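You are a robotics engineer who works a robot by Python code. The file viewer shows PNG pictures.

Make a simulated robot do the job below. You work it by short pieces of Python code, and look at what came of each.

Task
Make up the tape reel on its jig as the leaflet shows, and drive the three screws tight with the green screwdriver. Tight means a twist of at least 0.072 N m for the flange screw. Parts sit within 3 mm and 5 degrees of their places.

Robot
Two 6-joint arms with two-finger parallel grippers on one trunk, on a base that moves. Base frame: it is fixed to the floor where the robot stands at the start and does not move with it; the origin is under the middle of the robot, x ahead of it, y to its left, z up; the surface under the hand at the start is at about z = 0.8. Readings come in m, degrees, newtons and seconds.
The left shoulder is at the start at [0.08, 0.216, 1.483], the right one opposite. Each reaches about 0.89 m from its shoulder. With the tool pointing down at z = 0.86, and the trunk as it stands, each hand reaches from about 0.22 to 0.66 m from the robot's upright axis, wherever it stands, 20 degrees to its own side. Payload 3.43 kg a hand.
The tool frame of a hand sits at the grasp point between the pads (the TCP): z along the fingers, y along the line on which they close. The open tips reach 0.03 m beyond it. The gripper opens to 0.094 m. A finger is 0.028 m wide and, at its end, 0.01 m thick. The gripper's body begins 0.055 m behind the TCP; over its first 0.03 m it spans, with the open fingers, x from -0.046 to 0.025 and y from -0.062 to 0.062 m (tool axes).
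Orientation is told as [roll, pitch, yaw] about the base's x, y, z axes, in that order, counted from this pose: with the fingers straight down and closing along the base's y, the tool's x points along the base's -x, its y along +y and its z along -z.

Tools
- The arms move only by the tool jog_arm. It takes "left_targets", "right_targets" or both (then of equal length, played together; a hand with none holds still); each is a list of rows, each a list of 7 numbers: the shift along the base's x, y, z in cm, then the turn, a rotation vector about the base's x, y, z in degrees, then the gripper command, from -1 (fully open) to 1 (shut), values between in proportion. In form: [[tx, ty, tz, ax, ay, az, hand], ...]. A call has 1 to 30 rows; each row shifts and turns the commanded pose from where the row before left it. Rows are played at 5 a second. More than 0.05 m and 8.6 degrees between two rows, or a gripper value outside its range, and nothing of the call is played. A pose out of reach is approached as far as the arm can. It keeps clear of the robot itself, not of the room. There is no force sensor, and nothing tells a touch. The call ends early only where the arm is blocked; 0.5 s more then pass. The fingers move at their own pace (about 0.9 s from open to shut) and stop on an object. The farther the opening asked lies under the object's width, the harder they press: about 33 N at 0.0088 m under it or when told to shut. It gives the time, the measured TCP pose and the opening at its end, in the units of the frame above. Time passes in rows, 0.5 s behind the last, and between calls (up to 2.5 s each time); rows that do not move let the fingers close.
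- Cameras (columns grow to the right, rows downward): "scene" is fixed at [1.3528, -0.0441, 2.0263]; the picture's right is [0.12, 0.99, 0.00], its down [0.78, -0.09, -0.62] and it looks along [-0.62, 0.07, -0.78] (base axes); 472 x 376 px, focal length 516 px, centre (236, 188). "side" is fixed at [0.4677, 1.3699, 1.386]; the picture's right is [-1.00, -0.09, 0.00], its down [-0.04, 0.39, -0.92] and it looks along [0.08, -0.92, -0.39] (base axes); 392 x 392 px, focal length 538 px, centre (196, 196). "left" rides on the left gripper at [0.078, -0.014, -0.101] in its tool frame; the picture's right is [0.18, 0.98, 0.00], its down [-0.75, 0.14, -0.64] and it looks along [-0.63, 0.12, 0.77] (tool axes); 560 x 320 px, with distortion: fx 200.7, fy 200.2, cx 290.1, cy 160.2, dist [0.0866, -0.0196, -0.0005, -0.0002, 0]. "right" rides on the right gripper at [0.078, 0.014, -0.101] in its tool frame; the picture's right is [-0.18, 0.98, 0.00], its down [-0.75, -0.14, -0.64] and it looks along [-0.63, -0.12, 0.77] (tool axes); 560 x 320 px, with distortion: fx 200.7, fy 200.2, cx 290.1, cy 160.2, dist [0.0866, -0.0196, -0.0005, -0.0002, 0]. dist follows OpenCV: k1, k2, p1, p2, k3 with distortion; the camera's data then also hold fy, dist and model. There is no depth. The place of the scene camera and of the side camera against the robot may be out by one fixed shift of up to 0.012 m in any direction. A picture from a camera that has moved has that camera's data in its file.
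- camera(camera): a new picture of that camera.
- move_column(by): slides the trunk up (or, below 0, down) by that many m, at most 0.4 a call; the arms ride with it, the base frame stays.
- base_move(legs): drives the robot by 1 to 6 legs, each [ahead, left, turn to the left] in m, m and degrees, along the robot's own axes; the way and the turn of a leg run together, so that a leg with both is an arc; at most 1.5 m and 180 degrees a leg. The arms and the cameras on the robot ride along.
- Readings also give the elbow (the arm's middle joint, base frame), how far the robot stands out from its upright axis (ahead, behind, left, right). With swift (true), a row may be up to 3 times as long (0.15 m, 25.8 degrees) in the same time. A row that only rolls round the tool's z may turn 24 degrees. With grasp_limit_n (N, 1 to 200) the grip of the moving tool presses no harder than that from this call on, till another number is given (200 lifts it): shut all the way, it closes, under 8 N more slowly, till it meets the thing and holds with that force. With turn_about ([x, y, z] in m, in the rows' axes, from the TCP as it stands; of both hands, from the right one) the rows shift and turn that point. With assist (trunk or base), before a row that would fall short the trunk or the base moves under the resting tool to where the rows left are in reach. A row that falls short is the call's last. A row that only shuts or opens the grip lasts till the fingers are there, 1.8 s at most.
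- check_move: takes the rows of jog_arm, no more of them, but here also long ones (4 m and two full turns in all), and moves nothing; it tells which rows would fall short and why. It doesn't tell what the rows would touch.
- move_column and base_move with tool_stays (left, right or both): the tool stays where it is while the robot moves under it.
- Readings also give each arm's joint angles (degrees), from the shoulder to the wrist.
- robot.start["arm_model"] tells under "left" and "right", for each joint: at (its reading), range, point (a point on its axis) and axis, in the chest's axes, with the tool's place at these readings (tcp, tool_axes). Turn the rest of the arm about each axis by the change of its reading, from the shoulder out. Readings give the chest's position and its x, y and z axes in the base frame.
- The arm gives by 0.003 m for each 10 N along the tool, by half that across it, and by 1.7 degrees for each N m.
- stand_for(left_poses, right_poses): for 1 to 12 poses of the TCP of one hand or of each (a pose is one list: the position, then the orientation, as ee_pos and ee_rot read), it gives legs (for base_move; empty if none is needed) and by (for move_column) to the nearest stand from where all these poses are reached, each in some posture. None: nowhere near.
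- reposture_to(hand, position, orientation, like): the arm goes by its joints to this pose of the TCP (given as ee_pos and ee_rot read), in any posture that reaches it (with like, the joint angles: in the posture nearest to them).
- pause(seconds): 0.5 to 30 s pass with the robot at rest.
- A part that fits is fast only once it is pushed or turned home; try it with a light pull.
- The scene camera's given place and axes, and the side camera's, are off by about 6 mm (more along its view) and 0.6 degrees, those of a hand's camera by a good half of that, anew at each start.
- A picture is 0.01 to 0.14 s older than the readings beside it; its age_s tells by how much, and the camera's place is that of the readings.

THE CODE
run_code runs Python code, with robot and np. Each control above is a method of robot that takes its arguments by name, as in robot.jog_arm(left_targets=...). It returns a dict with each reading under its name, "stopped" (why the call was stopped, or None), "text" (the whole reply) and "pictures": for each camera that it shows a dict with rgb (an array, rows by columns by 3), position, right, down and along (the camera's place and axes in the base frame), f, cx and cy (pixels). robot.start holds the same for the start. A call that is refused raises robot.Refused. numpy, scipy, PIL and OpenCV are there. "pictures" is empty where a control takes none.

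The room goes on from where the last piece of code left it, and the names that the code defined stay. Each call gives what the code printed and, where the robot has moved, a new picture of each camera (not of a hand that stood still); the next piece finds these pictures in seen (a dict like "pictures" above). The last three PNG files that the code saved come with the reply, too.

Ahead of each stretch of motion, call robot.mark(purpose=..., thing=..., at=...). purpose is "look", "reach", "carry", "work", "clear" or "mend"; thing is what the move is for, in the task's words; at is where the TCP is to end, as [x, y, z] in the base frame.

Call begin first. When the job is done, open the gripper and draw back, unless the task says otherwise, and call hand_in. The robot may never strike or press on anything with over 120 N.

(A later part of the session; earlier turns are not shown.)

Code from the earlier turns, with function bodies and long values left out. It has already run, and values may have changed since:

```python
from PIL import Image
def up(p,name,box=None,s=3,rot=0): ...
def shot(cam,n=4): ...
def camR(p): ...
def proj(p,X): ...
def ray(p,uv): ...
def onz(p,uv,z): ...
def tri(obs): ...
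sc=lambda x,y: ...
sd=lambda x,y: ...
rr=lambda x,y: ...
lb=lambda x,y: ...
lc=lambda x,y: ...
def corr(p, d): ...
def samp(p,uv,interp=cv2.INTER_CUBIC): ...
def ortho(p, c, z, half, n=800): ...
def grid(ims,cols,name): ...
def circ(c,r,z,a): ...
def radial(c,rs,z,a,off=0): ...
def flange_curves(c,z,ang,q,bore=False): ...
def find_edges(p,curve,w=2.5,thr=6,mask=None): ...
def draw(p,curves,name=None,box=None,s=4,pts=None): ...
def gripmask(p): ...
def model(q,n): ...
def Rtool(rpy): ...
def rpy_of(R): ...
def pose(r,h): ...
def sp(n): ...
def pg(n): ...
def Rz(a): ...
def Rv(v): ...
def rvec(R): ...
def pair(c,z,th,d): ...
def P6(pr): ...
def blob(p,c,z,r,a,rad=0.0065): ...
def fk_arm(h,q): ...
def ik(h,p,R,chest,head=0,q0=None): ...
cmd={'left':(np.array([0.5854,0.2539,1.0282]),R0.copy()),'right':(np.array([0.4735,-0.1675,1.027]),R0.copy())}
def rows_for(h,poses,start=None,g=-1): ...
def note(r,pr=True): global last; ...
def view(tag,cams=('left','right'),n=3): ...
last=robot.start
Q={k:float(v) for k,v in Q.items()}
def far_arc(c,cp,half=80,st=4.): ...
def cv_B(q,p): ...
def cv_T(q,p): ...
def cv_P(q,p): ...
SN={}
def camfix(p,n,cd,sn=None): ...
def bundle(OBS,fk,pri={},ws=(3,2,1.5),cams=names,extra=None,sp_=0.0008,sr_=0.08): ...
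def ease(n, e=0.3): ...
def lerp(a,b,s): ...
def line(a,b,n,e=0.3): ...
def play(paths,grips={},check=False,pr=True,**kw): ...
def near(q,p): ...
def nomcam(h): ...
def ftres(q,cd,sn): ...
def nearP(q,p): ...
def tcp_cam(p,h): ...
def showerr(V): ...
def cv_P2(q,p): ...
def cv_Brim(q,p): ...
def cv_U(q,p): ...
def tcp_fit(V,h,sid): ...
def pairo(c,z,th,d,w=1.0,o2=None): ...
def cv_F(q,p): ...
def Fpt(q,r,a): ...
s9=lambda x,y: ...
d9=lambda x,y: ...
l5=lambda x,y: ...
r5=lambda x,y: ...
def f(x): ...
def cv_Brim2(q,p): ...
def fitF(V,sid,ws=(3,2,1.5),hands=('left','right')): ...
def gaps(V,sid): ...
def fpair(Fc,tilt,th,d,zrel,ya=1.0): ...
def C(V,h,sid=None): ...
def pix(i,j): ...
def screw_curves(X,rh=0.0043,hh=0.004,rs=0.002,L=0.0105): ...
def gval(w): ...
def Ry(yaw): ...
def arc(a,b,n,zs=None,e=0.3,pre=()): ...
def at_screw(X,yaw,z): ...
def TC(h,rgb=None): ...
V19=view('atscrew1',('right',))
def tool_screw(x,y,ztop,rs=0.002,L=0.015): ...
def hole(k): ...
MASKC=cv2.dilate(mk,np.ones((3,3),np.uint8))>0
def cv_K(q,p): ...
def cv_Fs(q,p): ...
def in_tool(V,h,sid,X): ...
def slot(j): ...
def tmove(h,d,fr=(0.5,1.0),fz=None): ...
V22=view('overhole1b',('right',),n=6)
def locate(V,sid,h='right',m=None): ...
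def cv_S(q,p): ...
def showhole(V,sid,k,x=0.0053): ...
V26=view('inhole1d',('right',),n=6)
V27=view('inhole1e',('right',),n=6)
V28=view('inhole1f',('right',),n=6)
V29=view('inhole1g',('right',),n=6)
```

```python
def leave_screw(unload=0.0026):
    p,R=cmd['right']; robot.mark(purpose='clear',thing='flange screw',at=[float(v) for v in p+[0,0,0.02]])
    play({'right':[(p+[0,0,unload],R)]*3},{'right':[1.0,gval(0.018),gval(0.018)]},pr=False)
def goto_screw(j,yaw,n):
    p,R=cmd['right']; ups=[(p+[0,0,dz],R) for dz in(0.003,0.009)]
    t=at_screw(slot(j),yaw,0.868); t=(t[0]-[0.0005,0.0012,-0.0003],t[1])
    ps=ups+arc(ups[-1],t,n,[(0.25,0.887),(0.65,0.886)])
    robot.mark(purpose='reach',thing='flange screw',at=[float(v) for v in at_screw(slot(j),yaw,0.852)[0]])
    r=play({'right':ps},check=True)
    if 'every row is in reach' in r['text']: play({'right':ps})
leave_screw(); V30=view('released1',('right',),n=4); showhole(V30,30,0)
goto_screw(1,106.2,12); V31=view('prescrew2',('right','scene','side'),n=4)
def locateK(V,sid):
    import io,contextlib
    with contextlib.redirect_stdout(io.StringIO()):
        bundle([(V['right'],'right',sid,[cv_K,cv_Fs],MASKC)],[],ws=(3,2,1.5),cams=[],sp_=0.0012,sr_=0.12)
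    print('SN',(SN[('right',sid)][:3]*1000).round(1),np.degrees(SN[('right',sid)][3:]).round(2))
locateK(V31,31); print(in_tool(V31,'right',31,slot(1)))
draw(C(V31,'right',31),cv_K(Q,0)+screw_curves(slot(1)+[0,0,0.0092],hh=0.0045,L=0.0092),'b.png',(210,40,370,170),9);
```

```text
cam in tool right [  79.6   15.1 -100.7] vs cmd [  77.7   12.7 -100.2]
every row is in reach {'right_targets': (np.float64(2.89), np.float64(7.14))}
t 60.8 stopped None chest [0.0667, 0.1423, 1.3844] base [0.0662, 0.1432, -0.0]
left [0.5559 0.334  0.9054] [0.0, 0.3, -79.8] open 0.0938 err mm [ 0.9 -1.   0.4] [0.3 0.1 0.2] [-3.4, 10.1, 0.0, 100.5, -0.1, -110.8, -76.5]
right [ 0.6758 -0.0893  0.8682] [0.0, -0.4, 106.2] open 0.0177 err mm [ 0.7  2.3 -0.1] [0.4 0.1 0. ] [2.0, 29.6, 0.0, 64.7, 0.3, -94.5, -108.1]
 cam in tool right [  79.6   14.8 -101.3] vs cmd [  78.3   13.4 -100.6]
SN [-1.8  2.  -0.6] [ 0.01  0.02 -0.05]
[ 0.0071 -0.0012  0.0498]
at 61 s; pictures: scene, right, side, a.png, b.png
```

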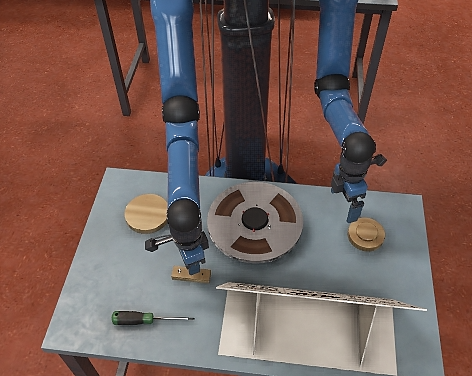

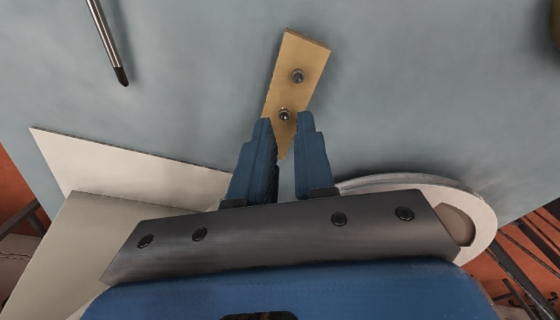

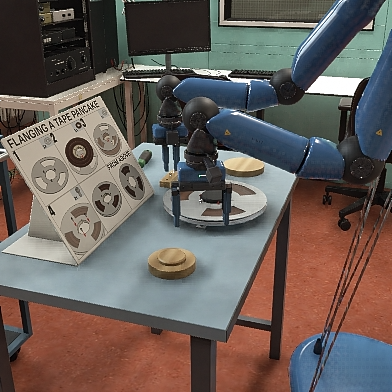

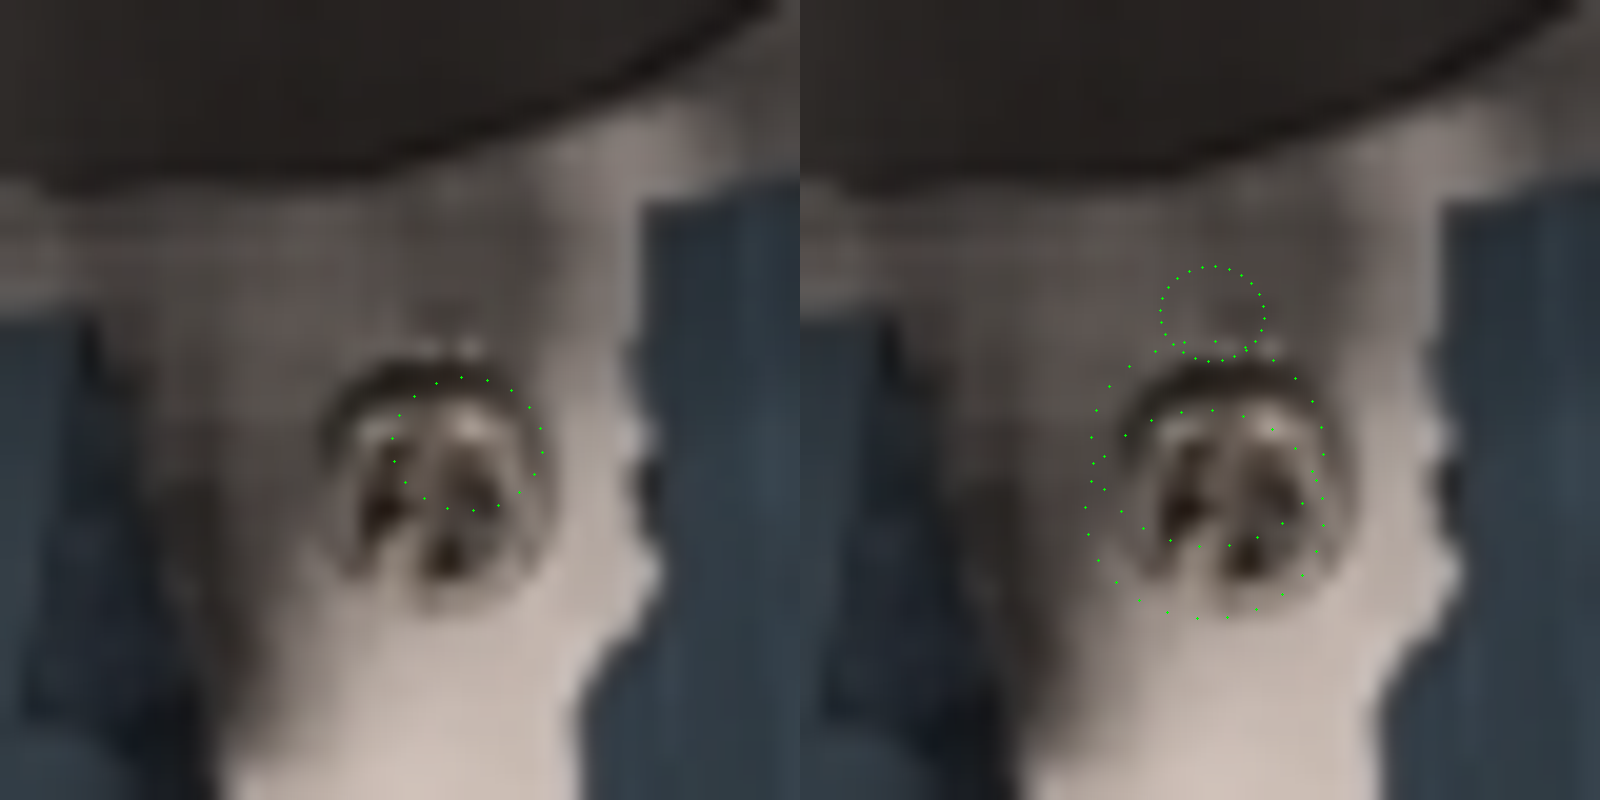

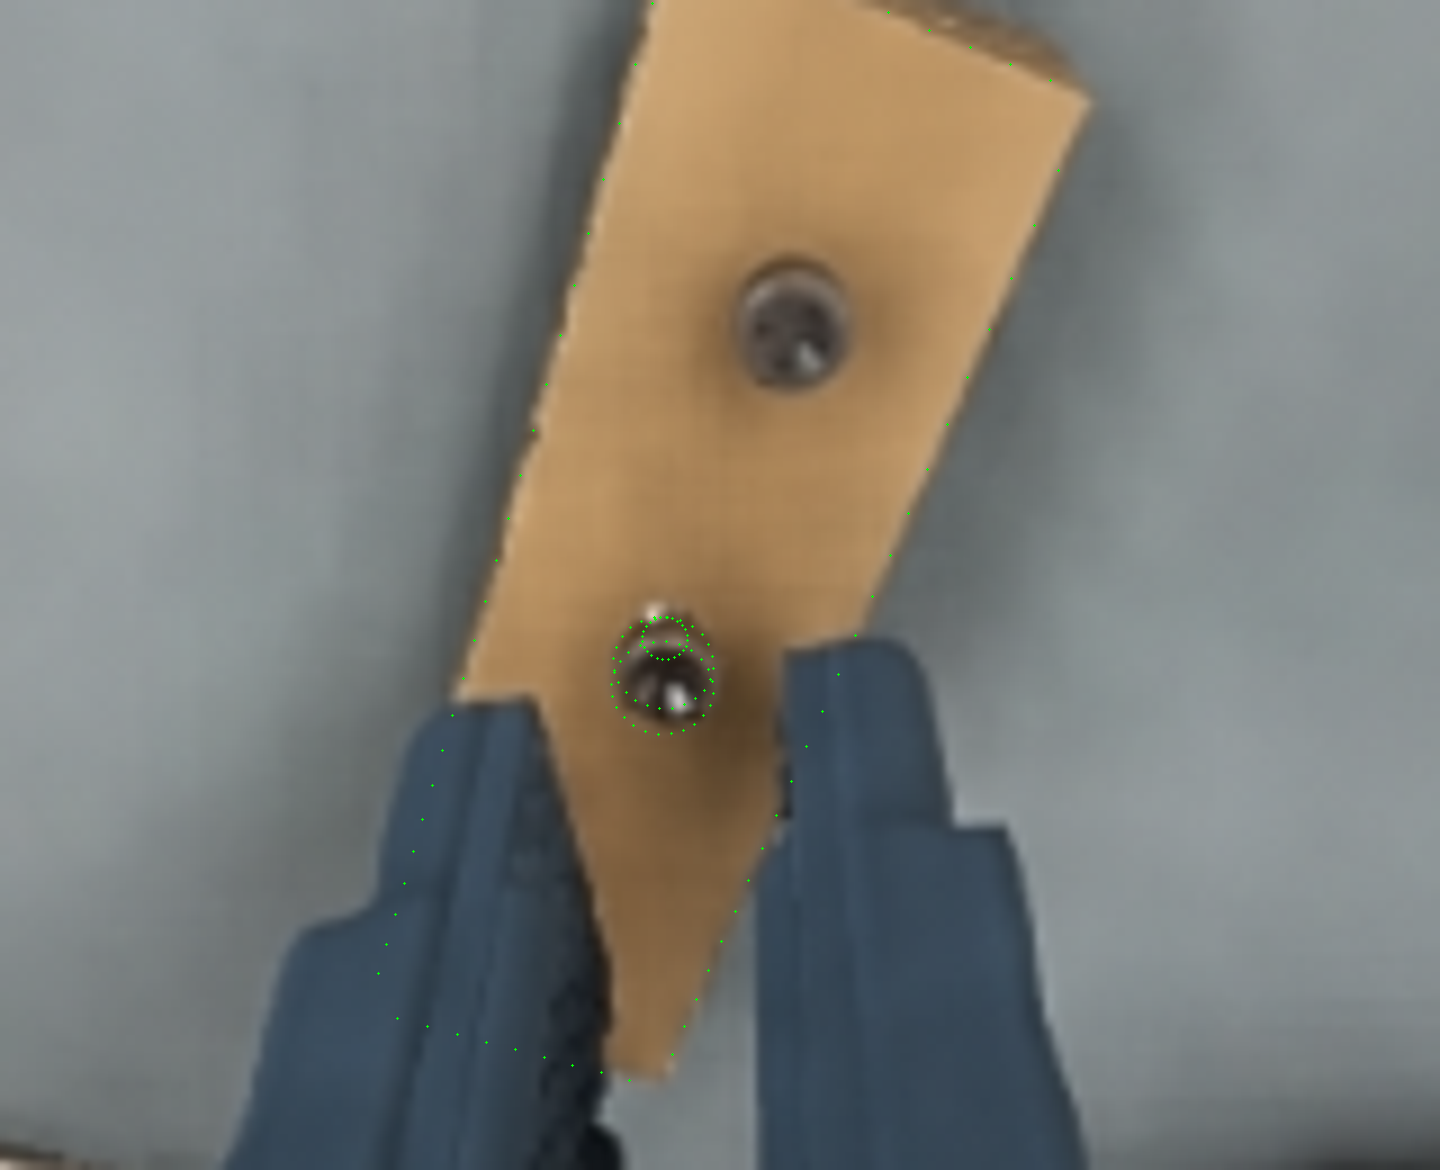

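```python
def pick_screw(V,sid,j):
    d=in_tool(V,'right',sid,slot(j))-[0.0047,0,0.0345]
    play({'right':tmove('right',d,(0.5,0.9,1,1,1),(0.15,0.45,0.75,0.93,1))},pr=False); Va=view('atscrew',('right',))
    locateK(Va,sid+1); e=in_tool(Va,'right',sid+1,slot(j)); print('screw in tool',e)
    play({'right':[cmd['right']]},{'right':1.0},grasp_limit_n=12); return Va,e
def carry_screw(k,yaw,n,x):
    p,R=cmd['right']; ups=[(p+[0,0,dz],R) for dz in(0.002,0.006,0.012)]
    Rr=Ry(yaw); t=(np.r_[(hole(k)-Rr@[x,0,0])[:2],0.8324+0.0455]-[0.0015,0.001,-0.0003],Rr)
    ps=ups+arc(ups[-1],t,n,[(0.25,0.889),(0.7,0.892)])
    robot.mark(purpose='carry',thing='flange screw',at=[float(v) for v in t[0]-[0,0,0.011]])
    r=play({'right':ps},check=True)
    if 'every row is in reach' in r['text']: play({'right':ps})
V32,e2=pick_screw(V31,31,1)
if 0.007<last['right_opening']<0.009:
    carry_screw(1,166.2,14,e2[0]); V33=view('overhole2',('right',),n=6); locate(V33,33); print('hole in tool',in_tool(V33,'right',33,hole(1)))
    showhole(V33,33,1)
    grid([np.array(Image.fromarray(V['right']['rgb']).crop((265,102,305,142)).resize((440,440),Image.BICUBIC)) for V in (V19,V32,V22,V33)],4,'b.png')
```

```text
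cam in tool right [ 77.3  15.1 -99.7] vs cmd [  77.6   13.9 -100.7]
SN [0.3 1.2 0.2] [ 0.   -0.02 -0.05]
screw in tool [0.0038 0.0011 0.0353]
t 63.3 stopped None chest [0.0665, 0.1422, 1.3844] base [0.0661, 0.1432, -0.0]
left [0.5557 0.334  0.9055] [0.0, 0.3, -79.8] open 0.0938 err mm [ 0.7 -1.   0.5] [0.3 0.1 0.2] [-3.4, 10.1, 0.0, 100.5, -0.1, -110.8, -76.5]
right [ 0.6784 -0.0928  0.8531] [0.1, -0.4, 106.2] open 0.008 err mm [1.5 0.7 0.1] [0.4 0.2 0. ] [2.2, 30.4, 0.0, 60.5, 0.3, -91.3, -108.4]
every row is in reach {'right_targets': (np.float64(2.8), np.float64(6.12))}
t 67.2 stopped None chest [0.0666, 0.1423, 1.3844] base [0.0662, 0.1432, -0.0]
left [0.5558 0.3341 0.9054] [0.0, 0.3, -79.8] open 0.0938 err mm [ 0.8 -0.9  0.4] [0.3 0.1 0.2] [-3.4, 10.1, 0.0, 100.5, -0.1, -110.8, -76.5]
right [0.4875 0.1062 0.8797] [0.1, 0.0, 166.1] open 0.008 err mm [1.  1.6 1.5] [-0.1  0.  -0.1] [-27.9, 5.6, 0.0, 101.4, -0.1, -107.2, -138.4]
 cam in tool right [ 76.3  14.6 -99.9] vs cmd [  76.9   12.7 -101.4]
SN [1.  1.7 1. ] [ 0.09 -0.    0.1 ]
hole in tool [0.0056 0.0017 0.0468]
at 67 s; pictures: scene, right, side, a.png, b.png
```

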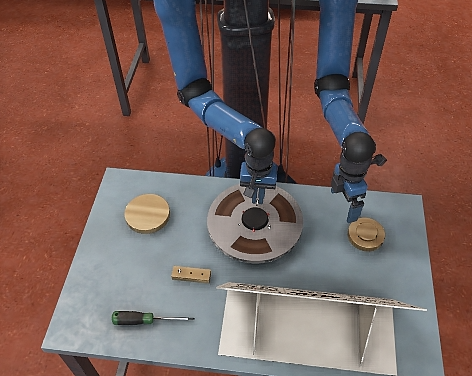

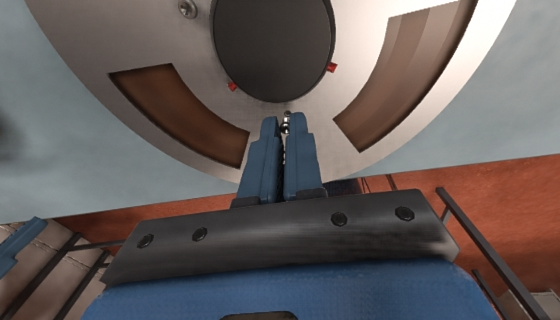

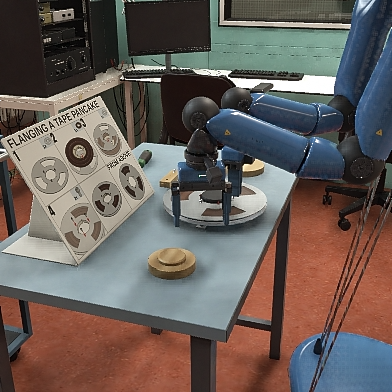

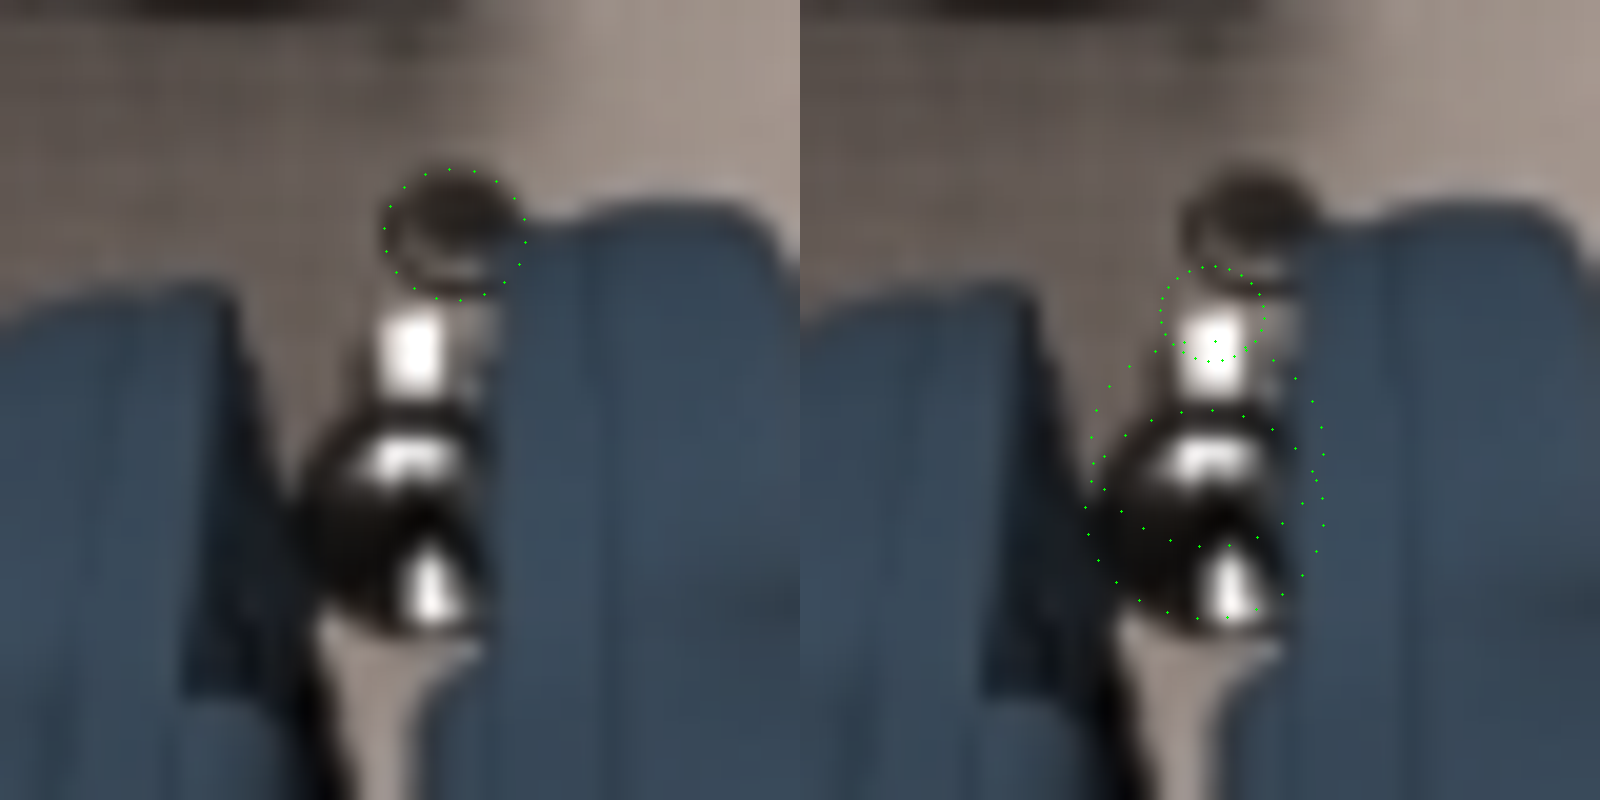

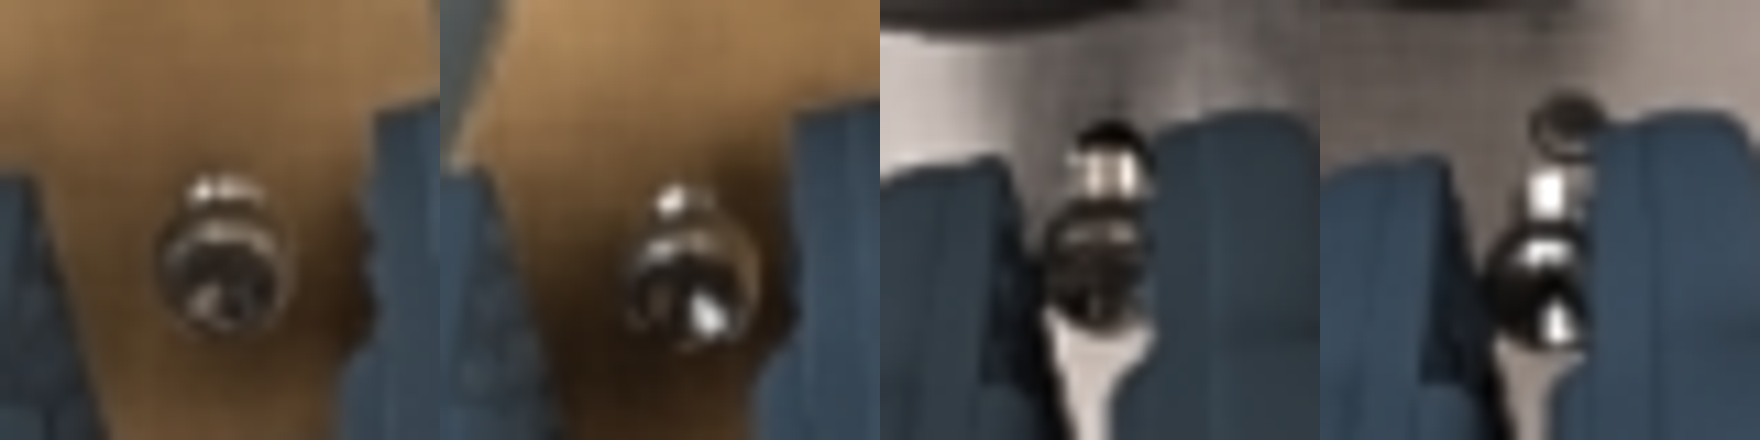

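```python
SID=[40]
def look_hole(k):
    V=view('hole',('right',),n=4); SID[0]+=1; locate(V,SID[0]); e=in_tool(V,'right',SID[0],hole(k)); print('hole in tool',e); return V,e
sx=0.0033
e=in_tool(V33,'right',33,hole(1))
play({'right':tmove('right',e-[sx,0,0.0435],(0.6,1,1),(0.4,0.8,1))},pr=False); V,e=look_hole(1)
d=e-[sx,0,0.0402]
if np.hypot(*d[:2])<0.0015:
    play({'right':tmove('right',d,(1,1,1),(0.1,0.6,1))},pr=False); V,e=look_hole(1)
showhole(V,SID[0],1,sx)
```

```text
cam in tool right [  76.9   13.6 -100.9] vs cmd [  78.9   11.6 -101.8]
SN [-0.1  0.1 -0.1] [ 0.03 -0.02 -0.06]
hole in tool [ 0.0021 -0.0006  0.0428]
 cam in tool right [  77.    15.  -102.1] vs cmd [  78.5   12.4 -101.3]
SN [-0.1  0.9 -0.3] [ 0.05 -0.03 -0.02]
hole in tool [0.0037 0.0001 0.0394]
at 69 s; pictures: scene, right, side, a.png
```

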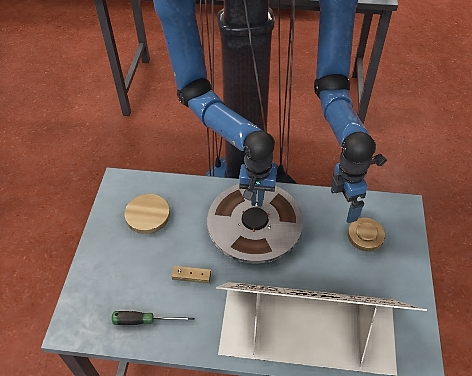

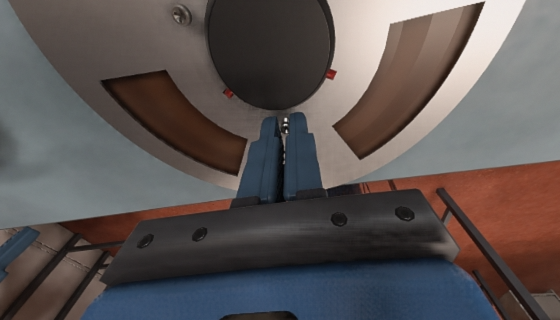

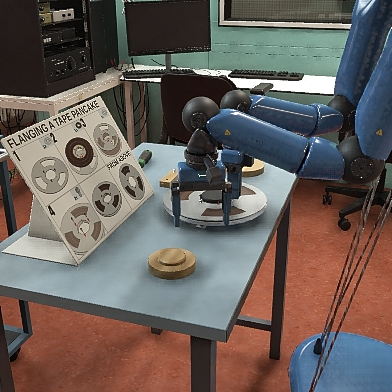

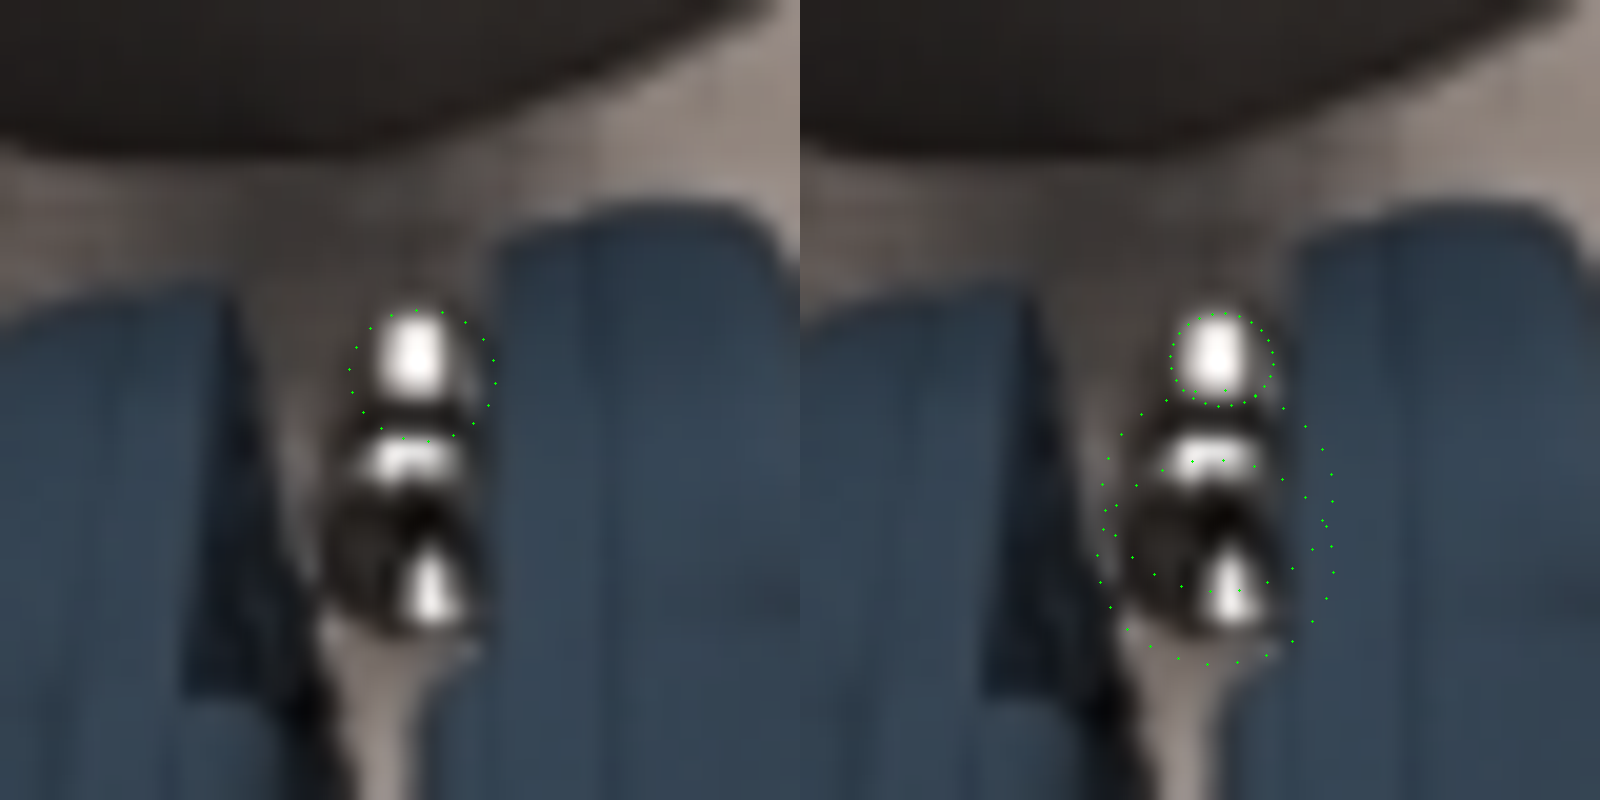

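```python
robot.mark(purpose='work',thing='flange screw',at=[float(v) for v in cmd['right'][0]-[0,0,0.005]])
play({'right':tmove('right',(0.0002,0,0.0055),(1,1,1,1),(0.2,0.45,0.75,1))}); V,e=look_hole(1); showhole(V,SID[0],1,sx)
```

```text
t 70.0 stopped None chest [0.0664, 0.1423, 1.3844] base [0.0662, 0.1432, -0.0]
left [0.5557 0.3341 0.9055] [0.0, 0.3, -79.8] open 0.0938 err mm [ 0.7 -0.9  0.5] [0.3 0.1 0.2] [-3.4, 10.1, 0.0, 100.5, -0.1, -110.8, -76.5]
right [0.488  0.1041 0.8661] [0.1, 0.0, 166.1] open 0.0076 err mm [ 0.5  0.8 -0.6] [-0.1  0.  -0.1] [-27.4, 5.2, 0.0, 99.7, -0.1, -105.1, -138.8]
 cam in tool right [  78.3   14.9 -103.3] vs cmd [  78.6   13.9 -102.7]
SN [-0.2  1.6 -0.7] [-0.02  0.03 -0.11]
hole in tool [ 0.0037 -0.0006  0.0349]
at 70 s; pictures: scene, right, side, a.png
```

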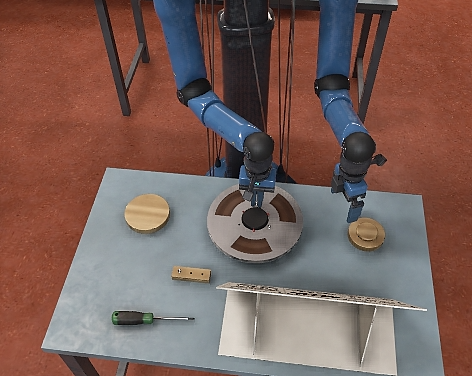

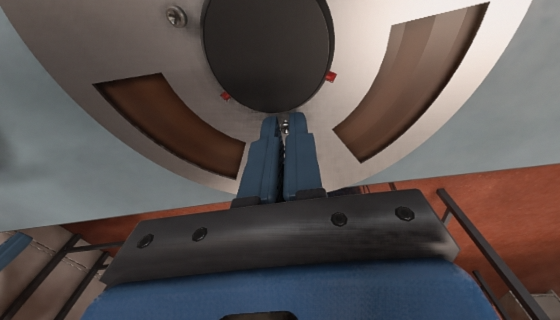

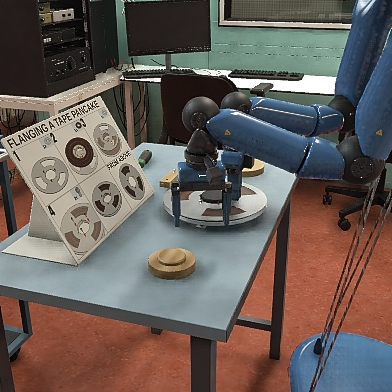

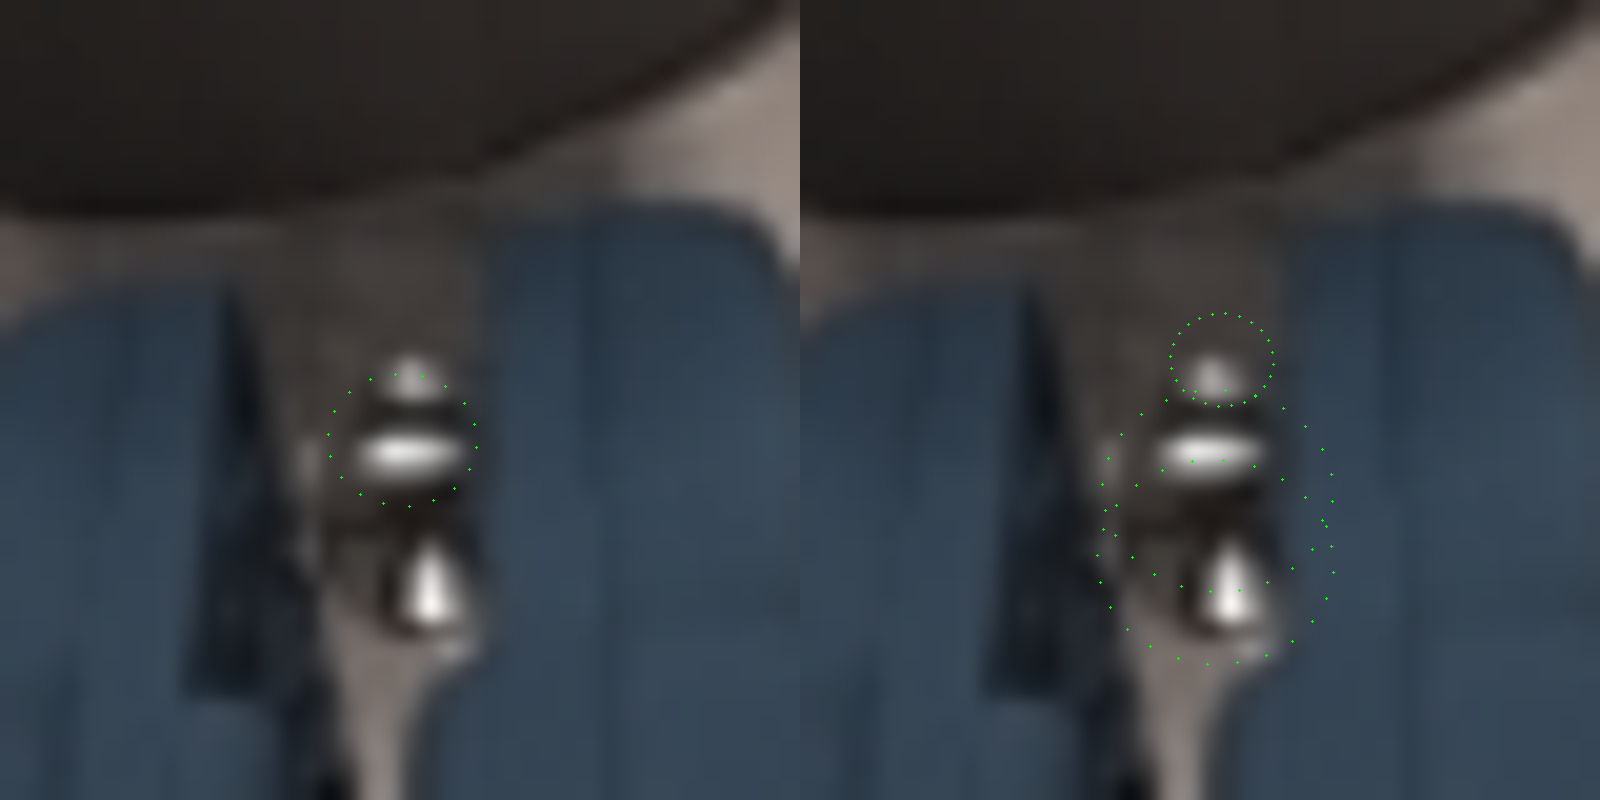

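```python
leave_screw(0.0007); V,e=look_hole(1); showhole(V,SID[0],1,sx)
goto_screw(0,46.2,19); V50=view('prescrew3',('right','scene','side'),n=4)
locateK(V50,50); print(in_tool(V50,'right',50,slot(0)))
draw(C(V50,'right',50),cv_K(Q,0)+screw_curves(slot(0)+[0,0,0.0092],hh=0.0045,L=0.0092),'b.png',(210,40,370,170),9);
up(V50['scene'],'c.png',(230,195,280,240),16)
```

```text
cam in tool right [  78.3   14.8 -103.3] vs cmd [  78.8   13.9 -101.6]
SN [-0.2  1.7 -0.6] [-0.03  0.02 -0.1 ]
hole in tool [ 0.0035 -0.0006  0.0345]
every row is in reach {'right_targets': (np.float64(2.19), np.float64(9.02))}
Traceback (most recent call last):
  File "code53", line 3, in <module>
    goto_screw(0,46.2,19); V50=view('prescrew3',('right','scene','side'),n=4)
    ~~~~~~~~~~^^^^^^^^^^^
  File "code49", line 11, in goto_screw
    if 'every row is in reach' in r['text']: play({'right':ps})
                                             ~~~~^^^^^^^^^^^^^^
  File "code13", line 18, in play
    r=robot.jog_arm(**args,**kw)
Refused: row 9 steps farther than a row can; nothing moved
at 71 s; pictures: scene, right, side, a.png
```

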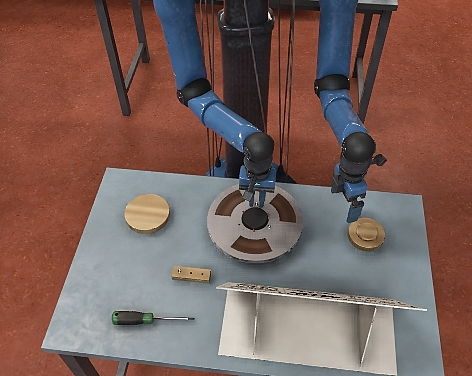

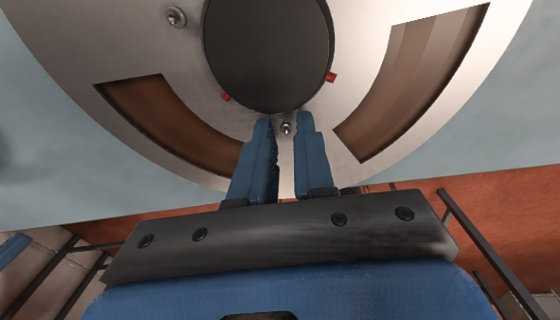

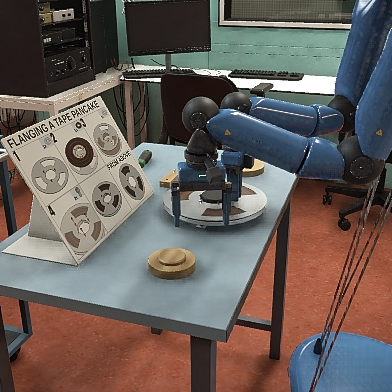

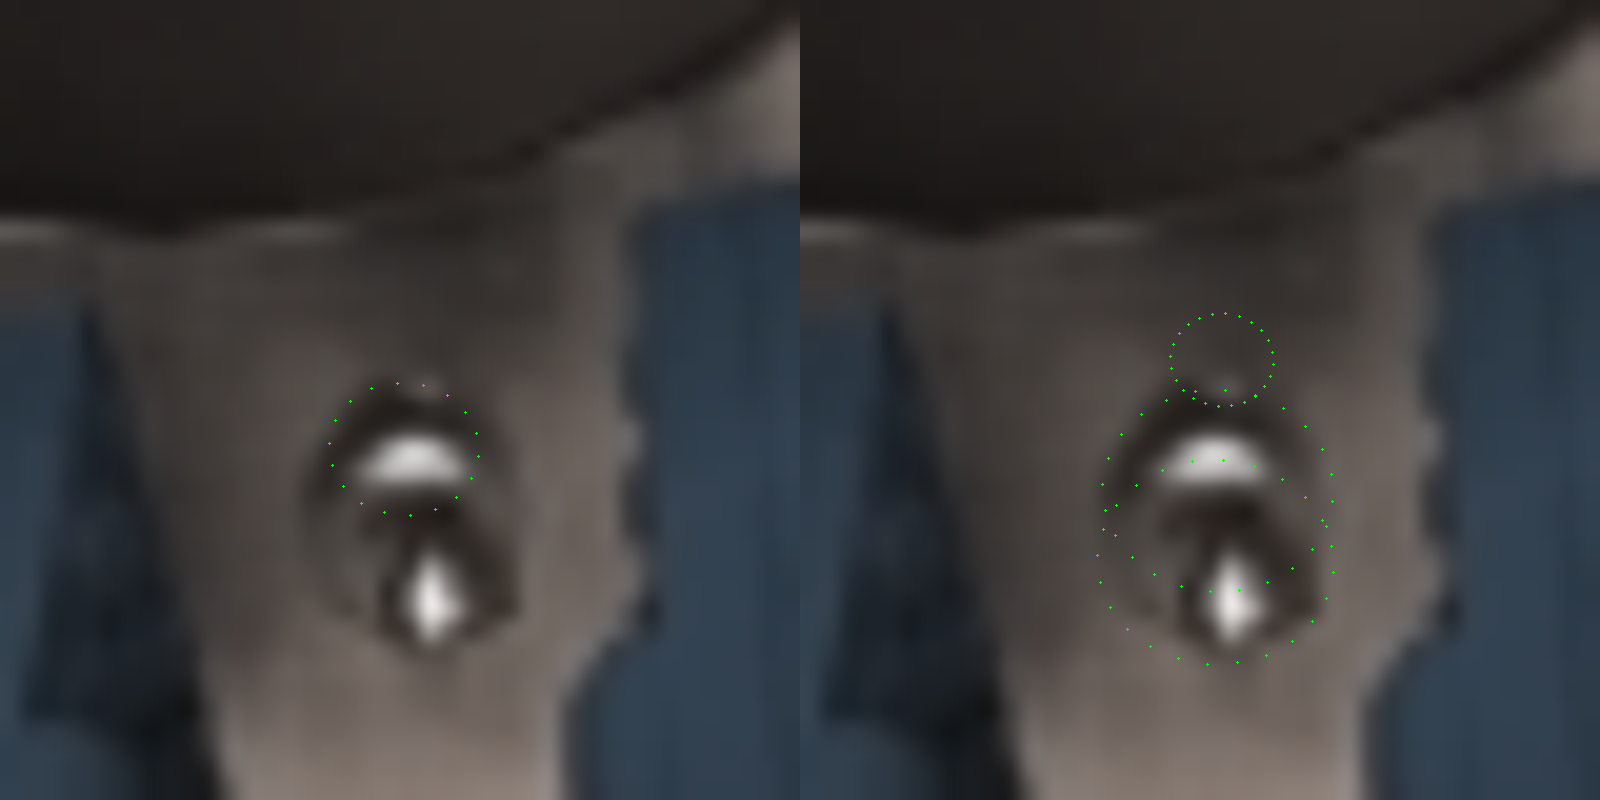

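```python
goto_screw(0,46.2,21); V50=view('prescrew3',('right','scene','side'),n=4)
locateK(V50,50); print(in_tool(V50,'right',50,slot(0)))
draw(C(V50,'right',50),cv_K(Q,0)+screw_curves(slot(0)+[0,0,0.0092],hh=0.0045,L=0.0092),'b.png',(210,40,370,170),9);
up(V50['scene'],'c.png',(230,195,280,240),16)
```

```text
every row is in reach {'right_targets': (np.float64(1.98), np.float64(8.16))}
t 76.1 stopped None chest [0.0666, 0.1422, 1.3844] base [0.0662, 0.1431, -0.0]
left [0.5558 0.334  0.9054] [0.0, 0.3, -79.8] open 0.0938 err mm [ 0.8 -1.   0.4] [0.3 0.1 0.2] [-3.4, 10.1, 0.0, 100.5, -0.1, -110.8, -76.5]
right [ 0.6739 -0.1216  0.8685] [0.2, -0.1, 46.0] open 0.0178 err mm [1.4 0.2 0.2] [ 0.2  0.1 -0.2] [5.2, 29.5, 0.0, 64.8, 0.2, -94.4, -51.2]
 cam in tool right [  77.8   15.6 -101. ] vs cmd [  76.8   14.7 -101.1]
SN [-0.4  0.9 -1. ] [ 0.06 -0.04 -0.13]
[ 0.0053 -0.0013  0.0494]
at 76 s; pictures: scene, right, side, b.png, c.png
```

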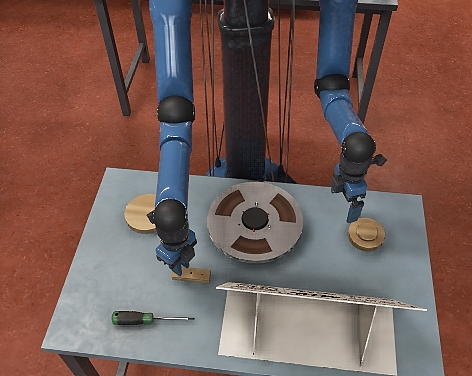

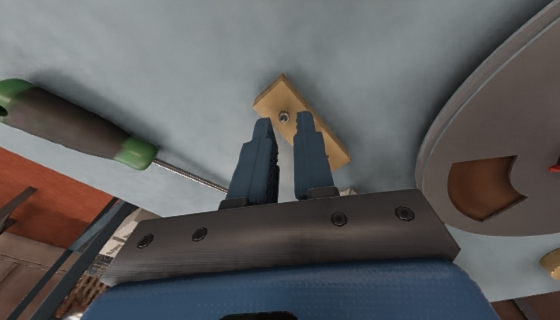

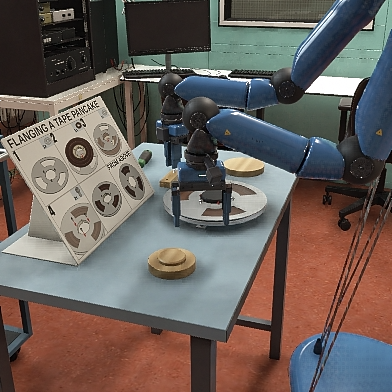

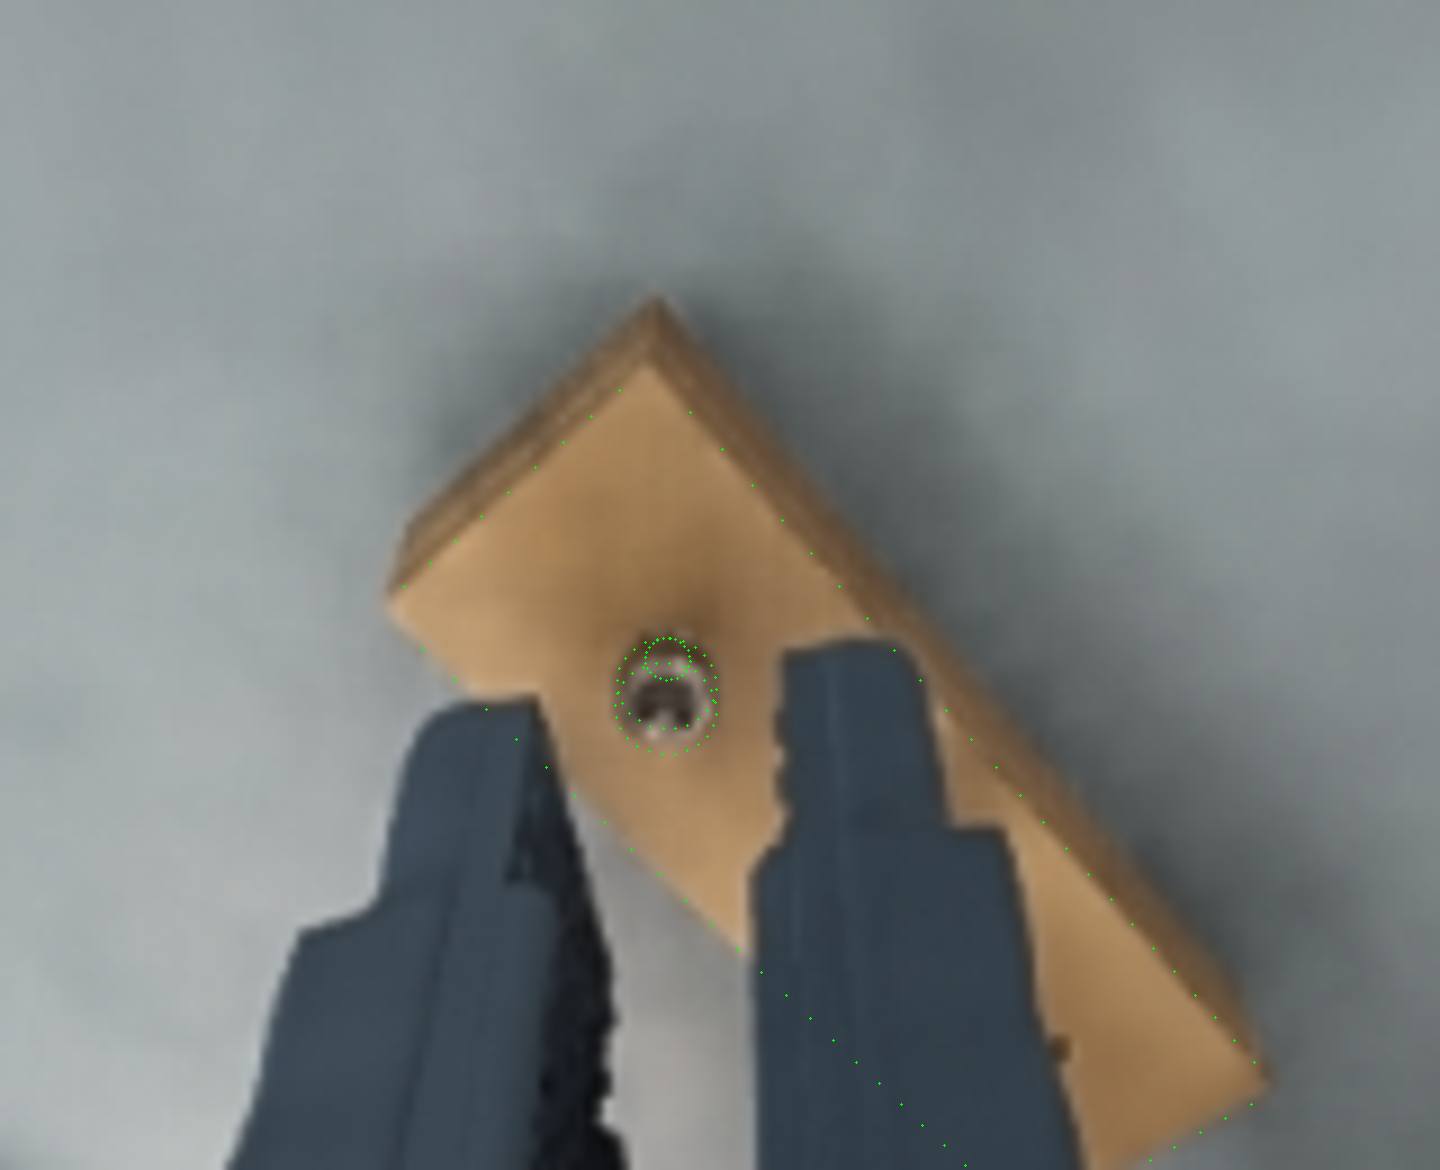

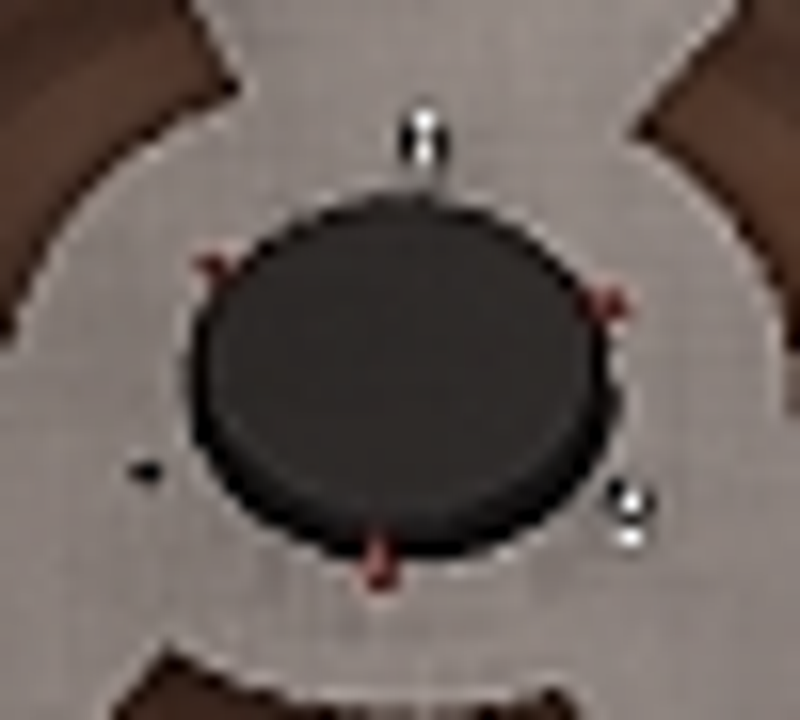

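```python
V51,e3=pick_screw(V50,50,0)
if 0.007<last['right_opening']<0.009:
    carry_screw(2,-73.8,21,e3[0]); V52=view('overhole3',('right',),n=6); locate(V52,52); print('hole in tool',in_tool(V52,'right',52,hole(2)))
    showhole(V52,52,2,e3[0])
    grid([np.array(Image.fromarray(V['right']['rgb']).crop((265,102,305,142)).resize((440,440),Image.BICUBIC)) for V in (V19,V51,V22,V52)],4,'b.png')
```

```text
cam in tool right [  78.9   15.6 -100. ] vs cmd [ 76.9  13.9 -99.2]
SN [0.1 2.  0.6] [ 0.2  -0.04 -0.12]
screw in tool [0.0057 0.0005 0.0342]
t 78.6 stopped None chest [0.0667, 0.1422, 1.3844] base [0.0662, 0.1431, -0.0]
left [0.5558 0.334  0.9054] [0.0, 0.3, -79.8] open 0.0938 err mm [ 0.8 -1.   0.4] [0.3 0.1 0.2] [-3.4, 10.1, 0.0, 100.5, -0.1, -110.8, -76.5]
right [ 0.6755 -0.1225  0.8522] [0.3, -0.1, 46.2] open 0.008 err mm [ 2.4  0.7 -1.2] [0.3 0.1 0. ] [5.3, 30.1, 0.0, 61.0, 0.2, -91.2, -51.4]
every row is in reach {'right_targets': (np.float64(1.39), np.float64(8.16))}
t 83.9 stopped None chest [0.0665, 0.1423, 1.3844] base [0.0662, 0.1431, -0.0]
left [0.5557 0.334  0.9055] [0.0, 0.3, -79.8] open 0.0938 err mm [ 0.7 -1.   0.5] [0.3 0.1 0.2] [-3.4, 10.1, 0.0, 100.5, -0.1, -110.8, -76.5]
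right [0.5526 0.0414 0.8789] [-0.2, -0.3, -73.5] open 0.008 err mm [0.8 0.8 0.7] [-0.3  0.1  0.3] [-15.9, 11.2, 0.0, 94.1, -0.3, -105.5, 89.3]
 cam in tool right [ 77.7  13.7 -99.8] vs cmd [  78.9   14.6 -100. ]
SN [-0.1  0.7  1.1] [ 0.07  0.09 -0.04]
hole in tool [0.0054 0.0015 0.0459]
at 84 s; pictures: scene, right, side, a.png, b.png
```

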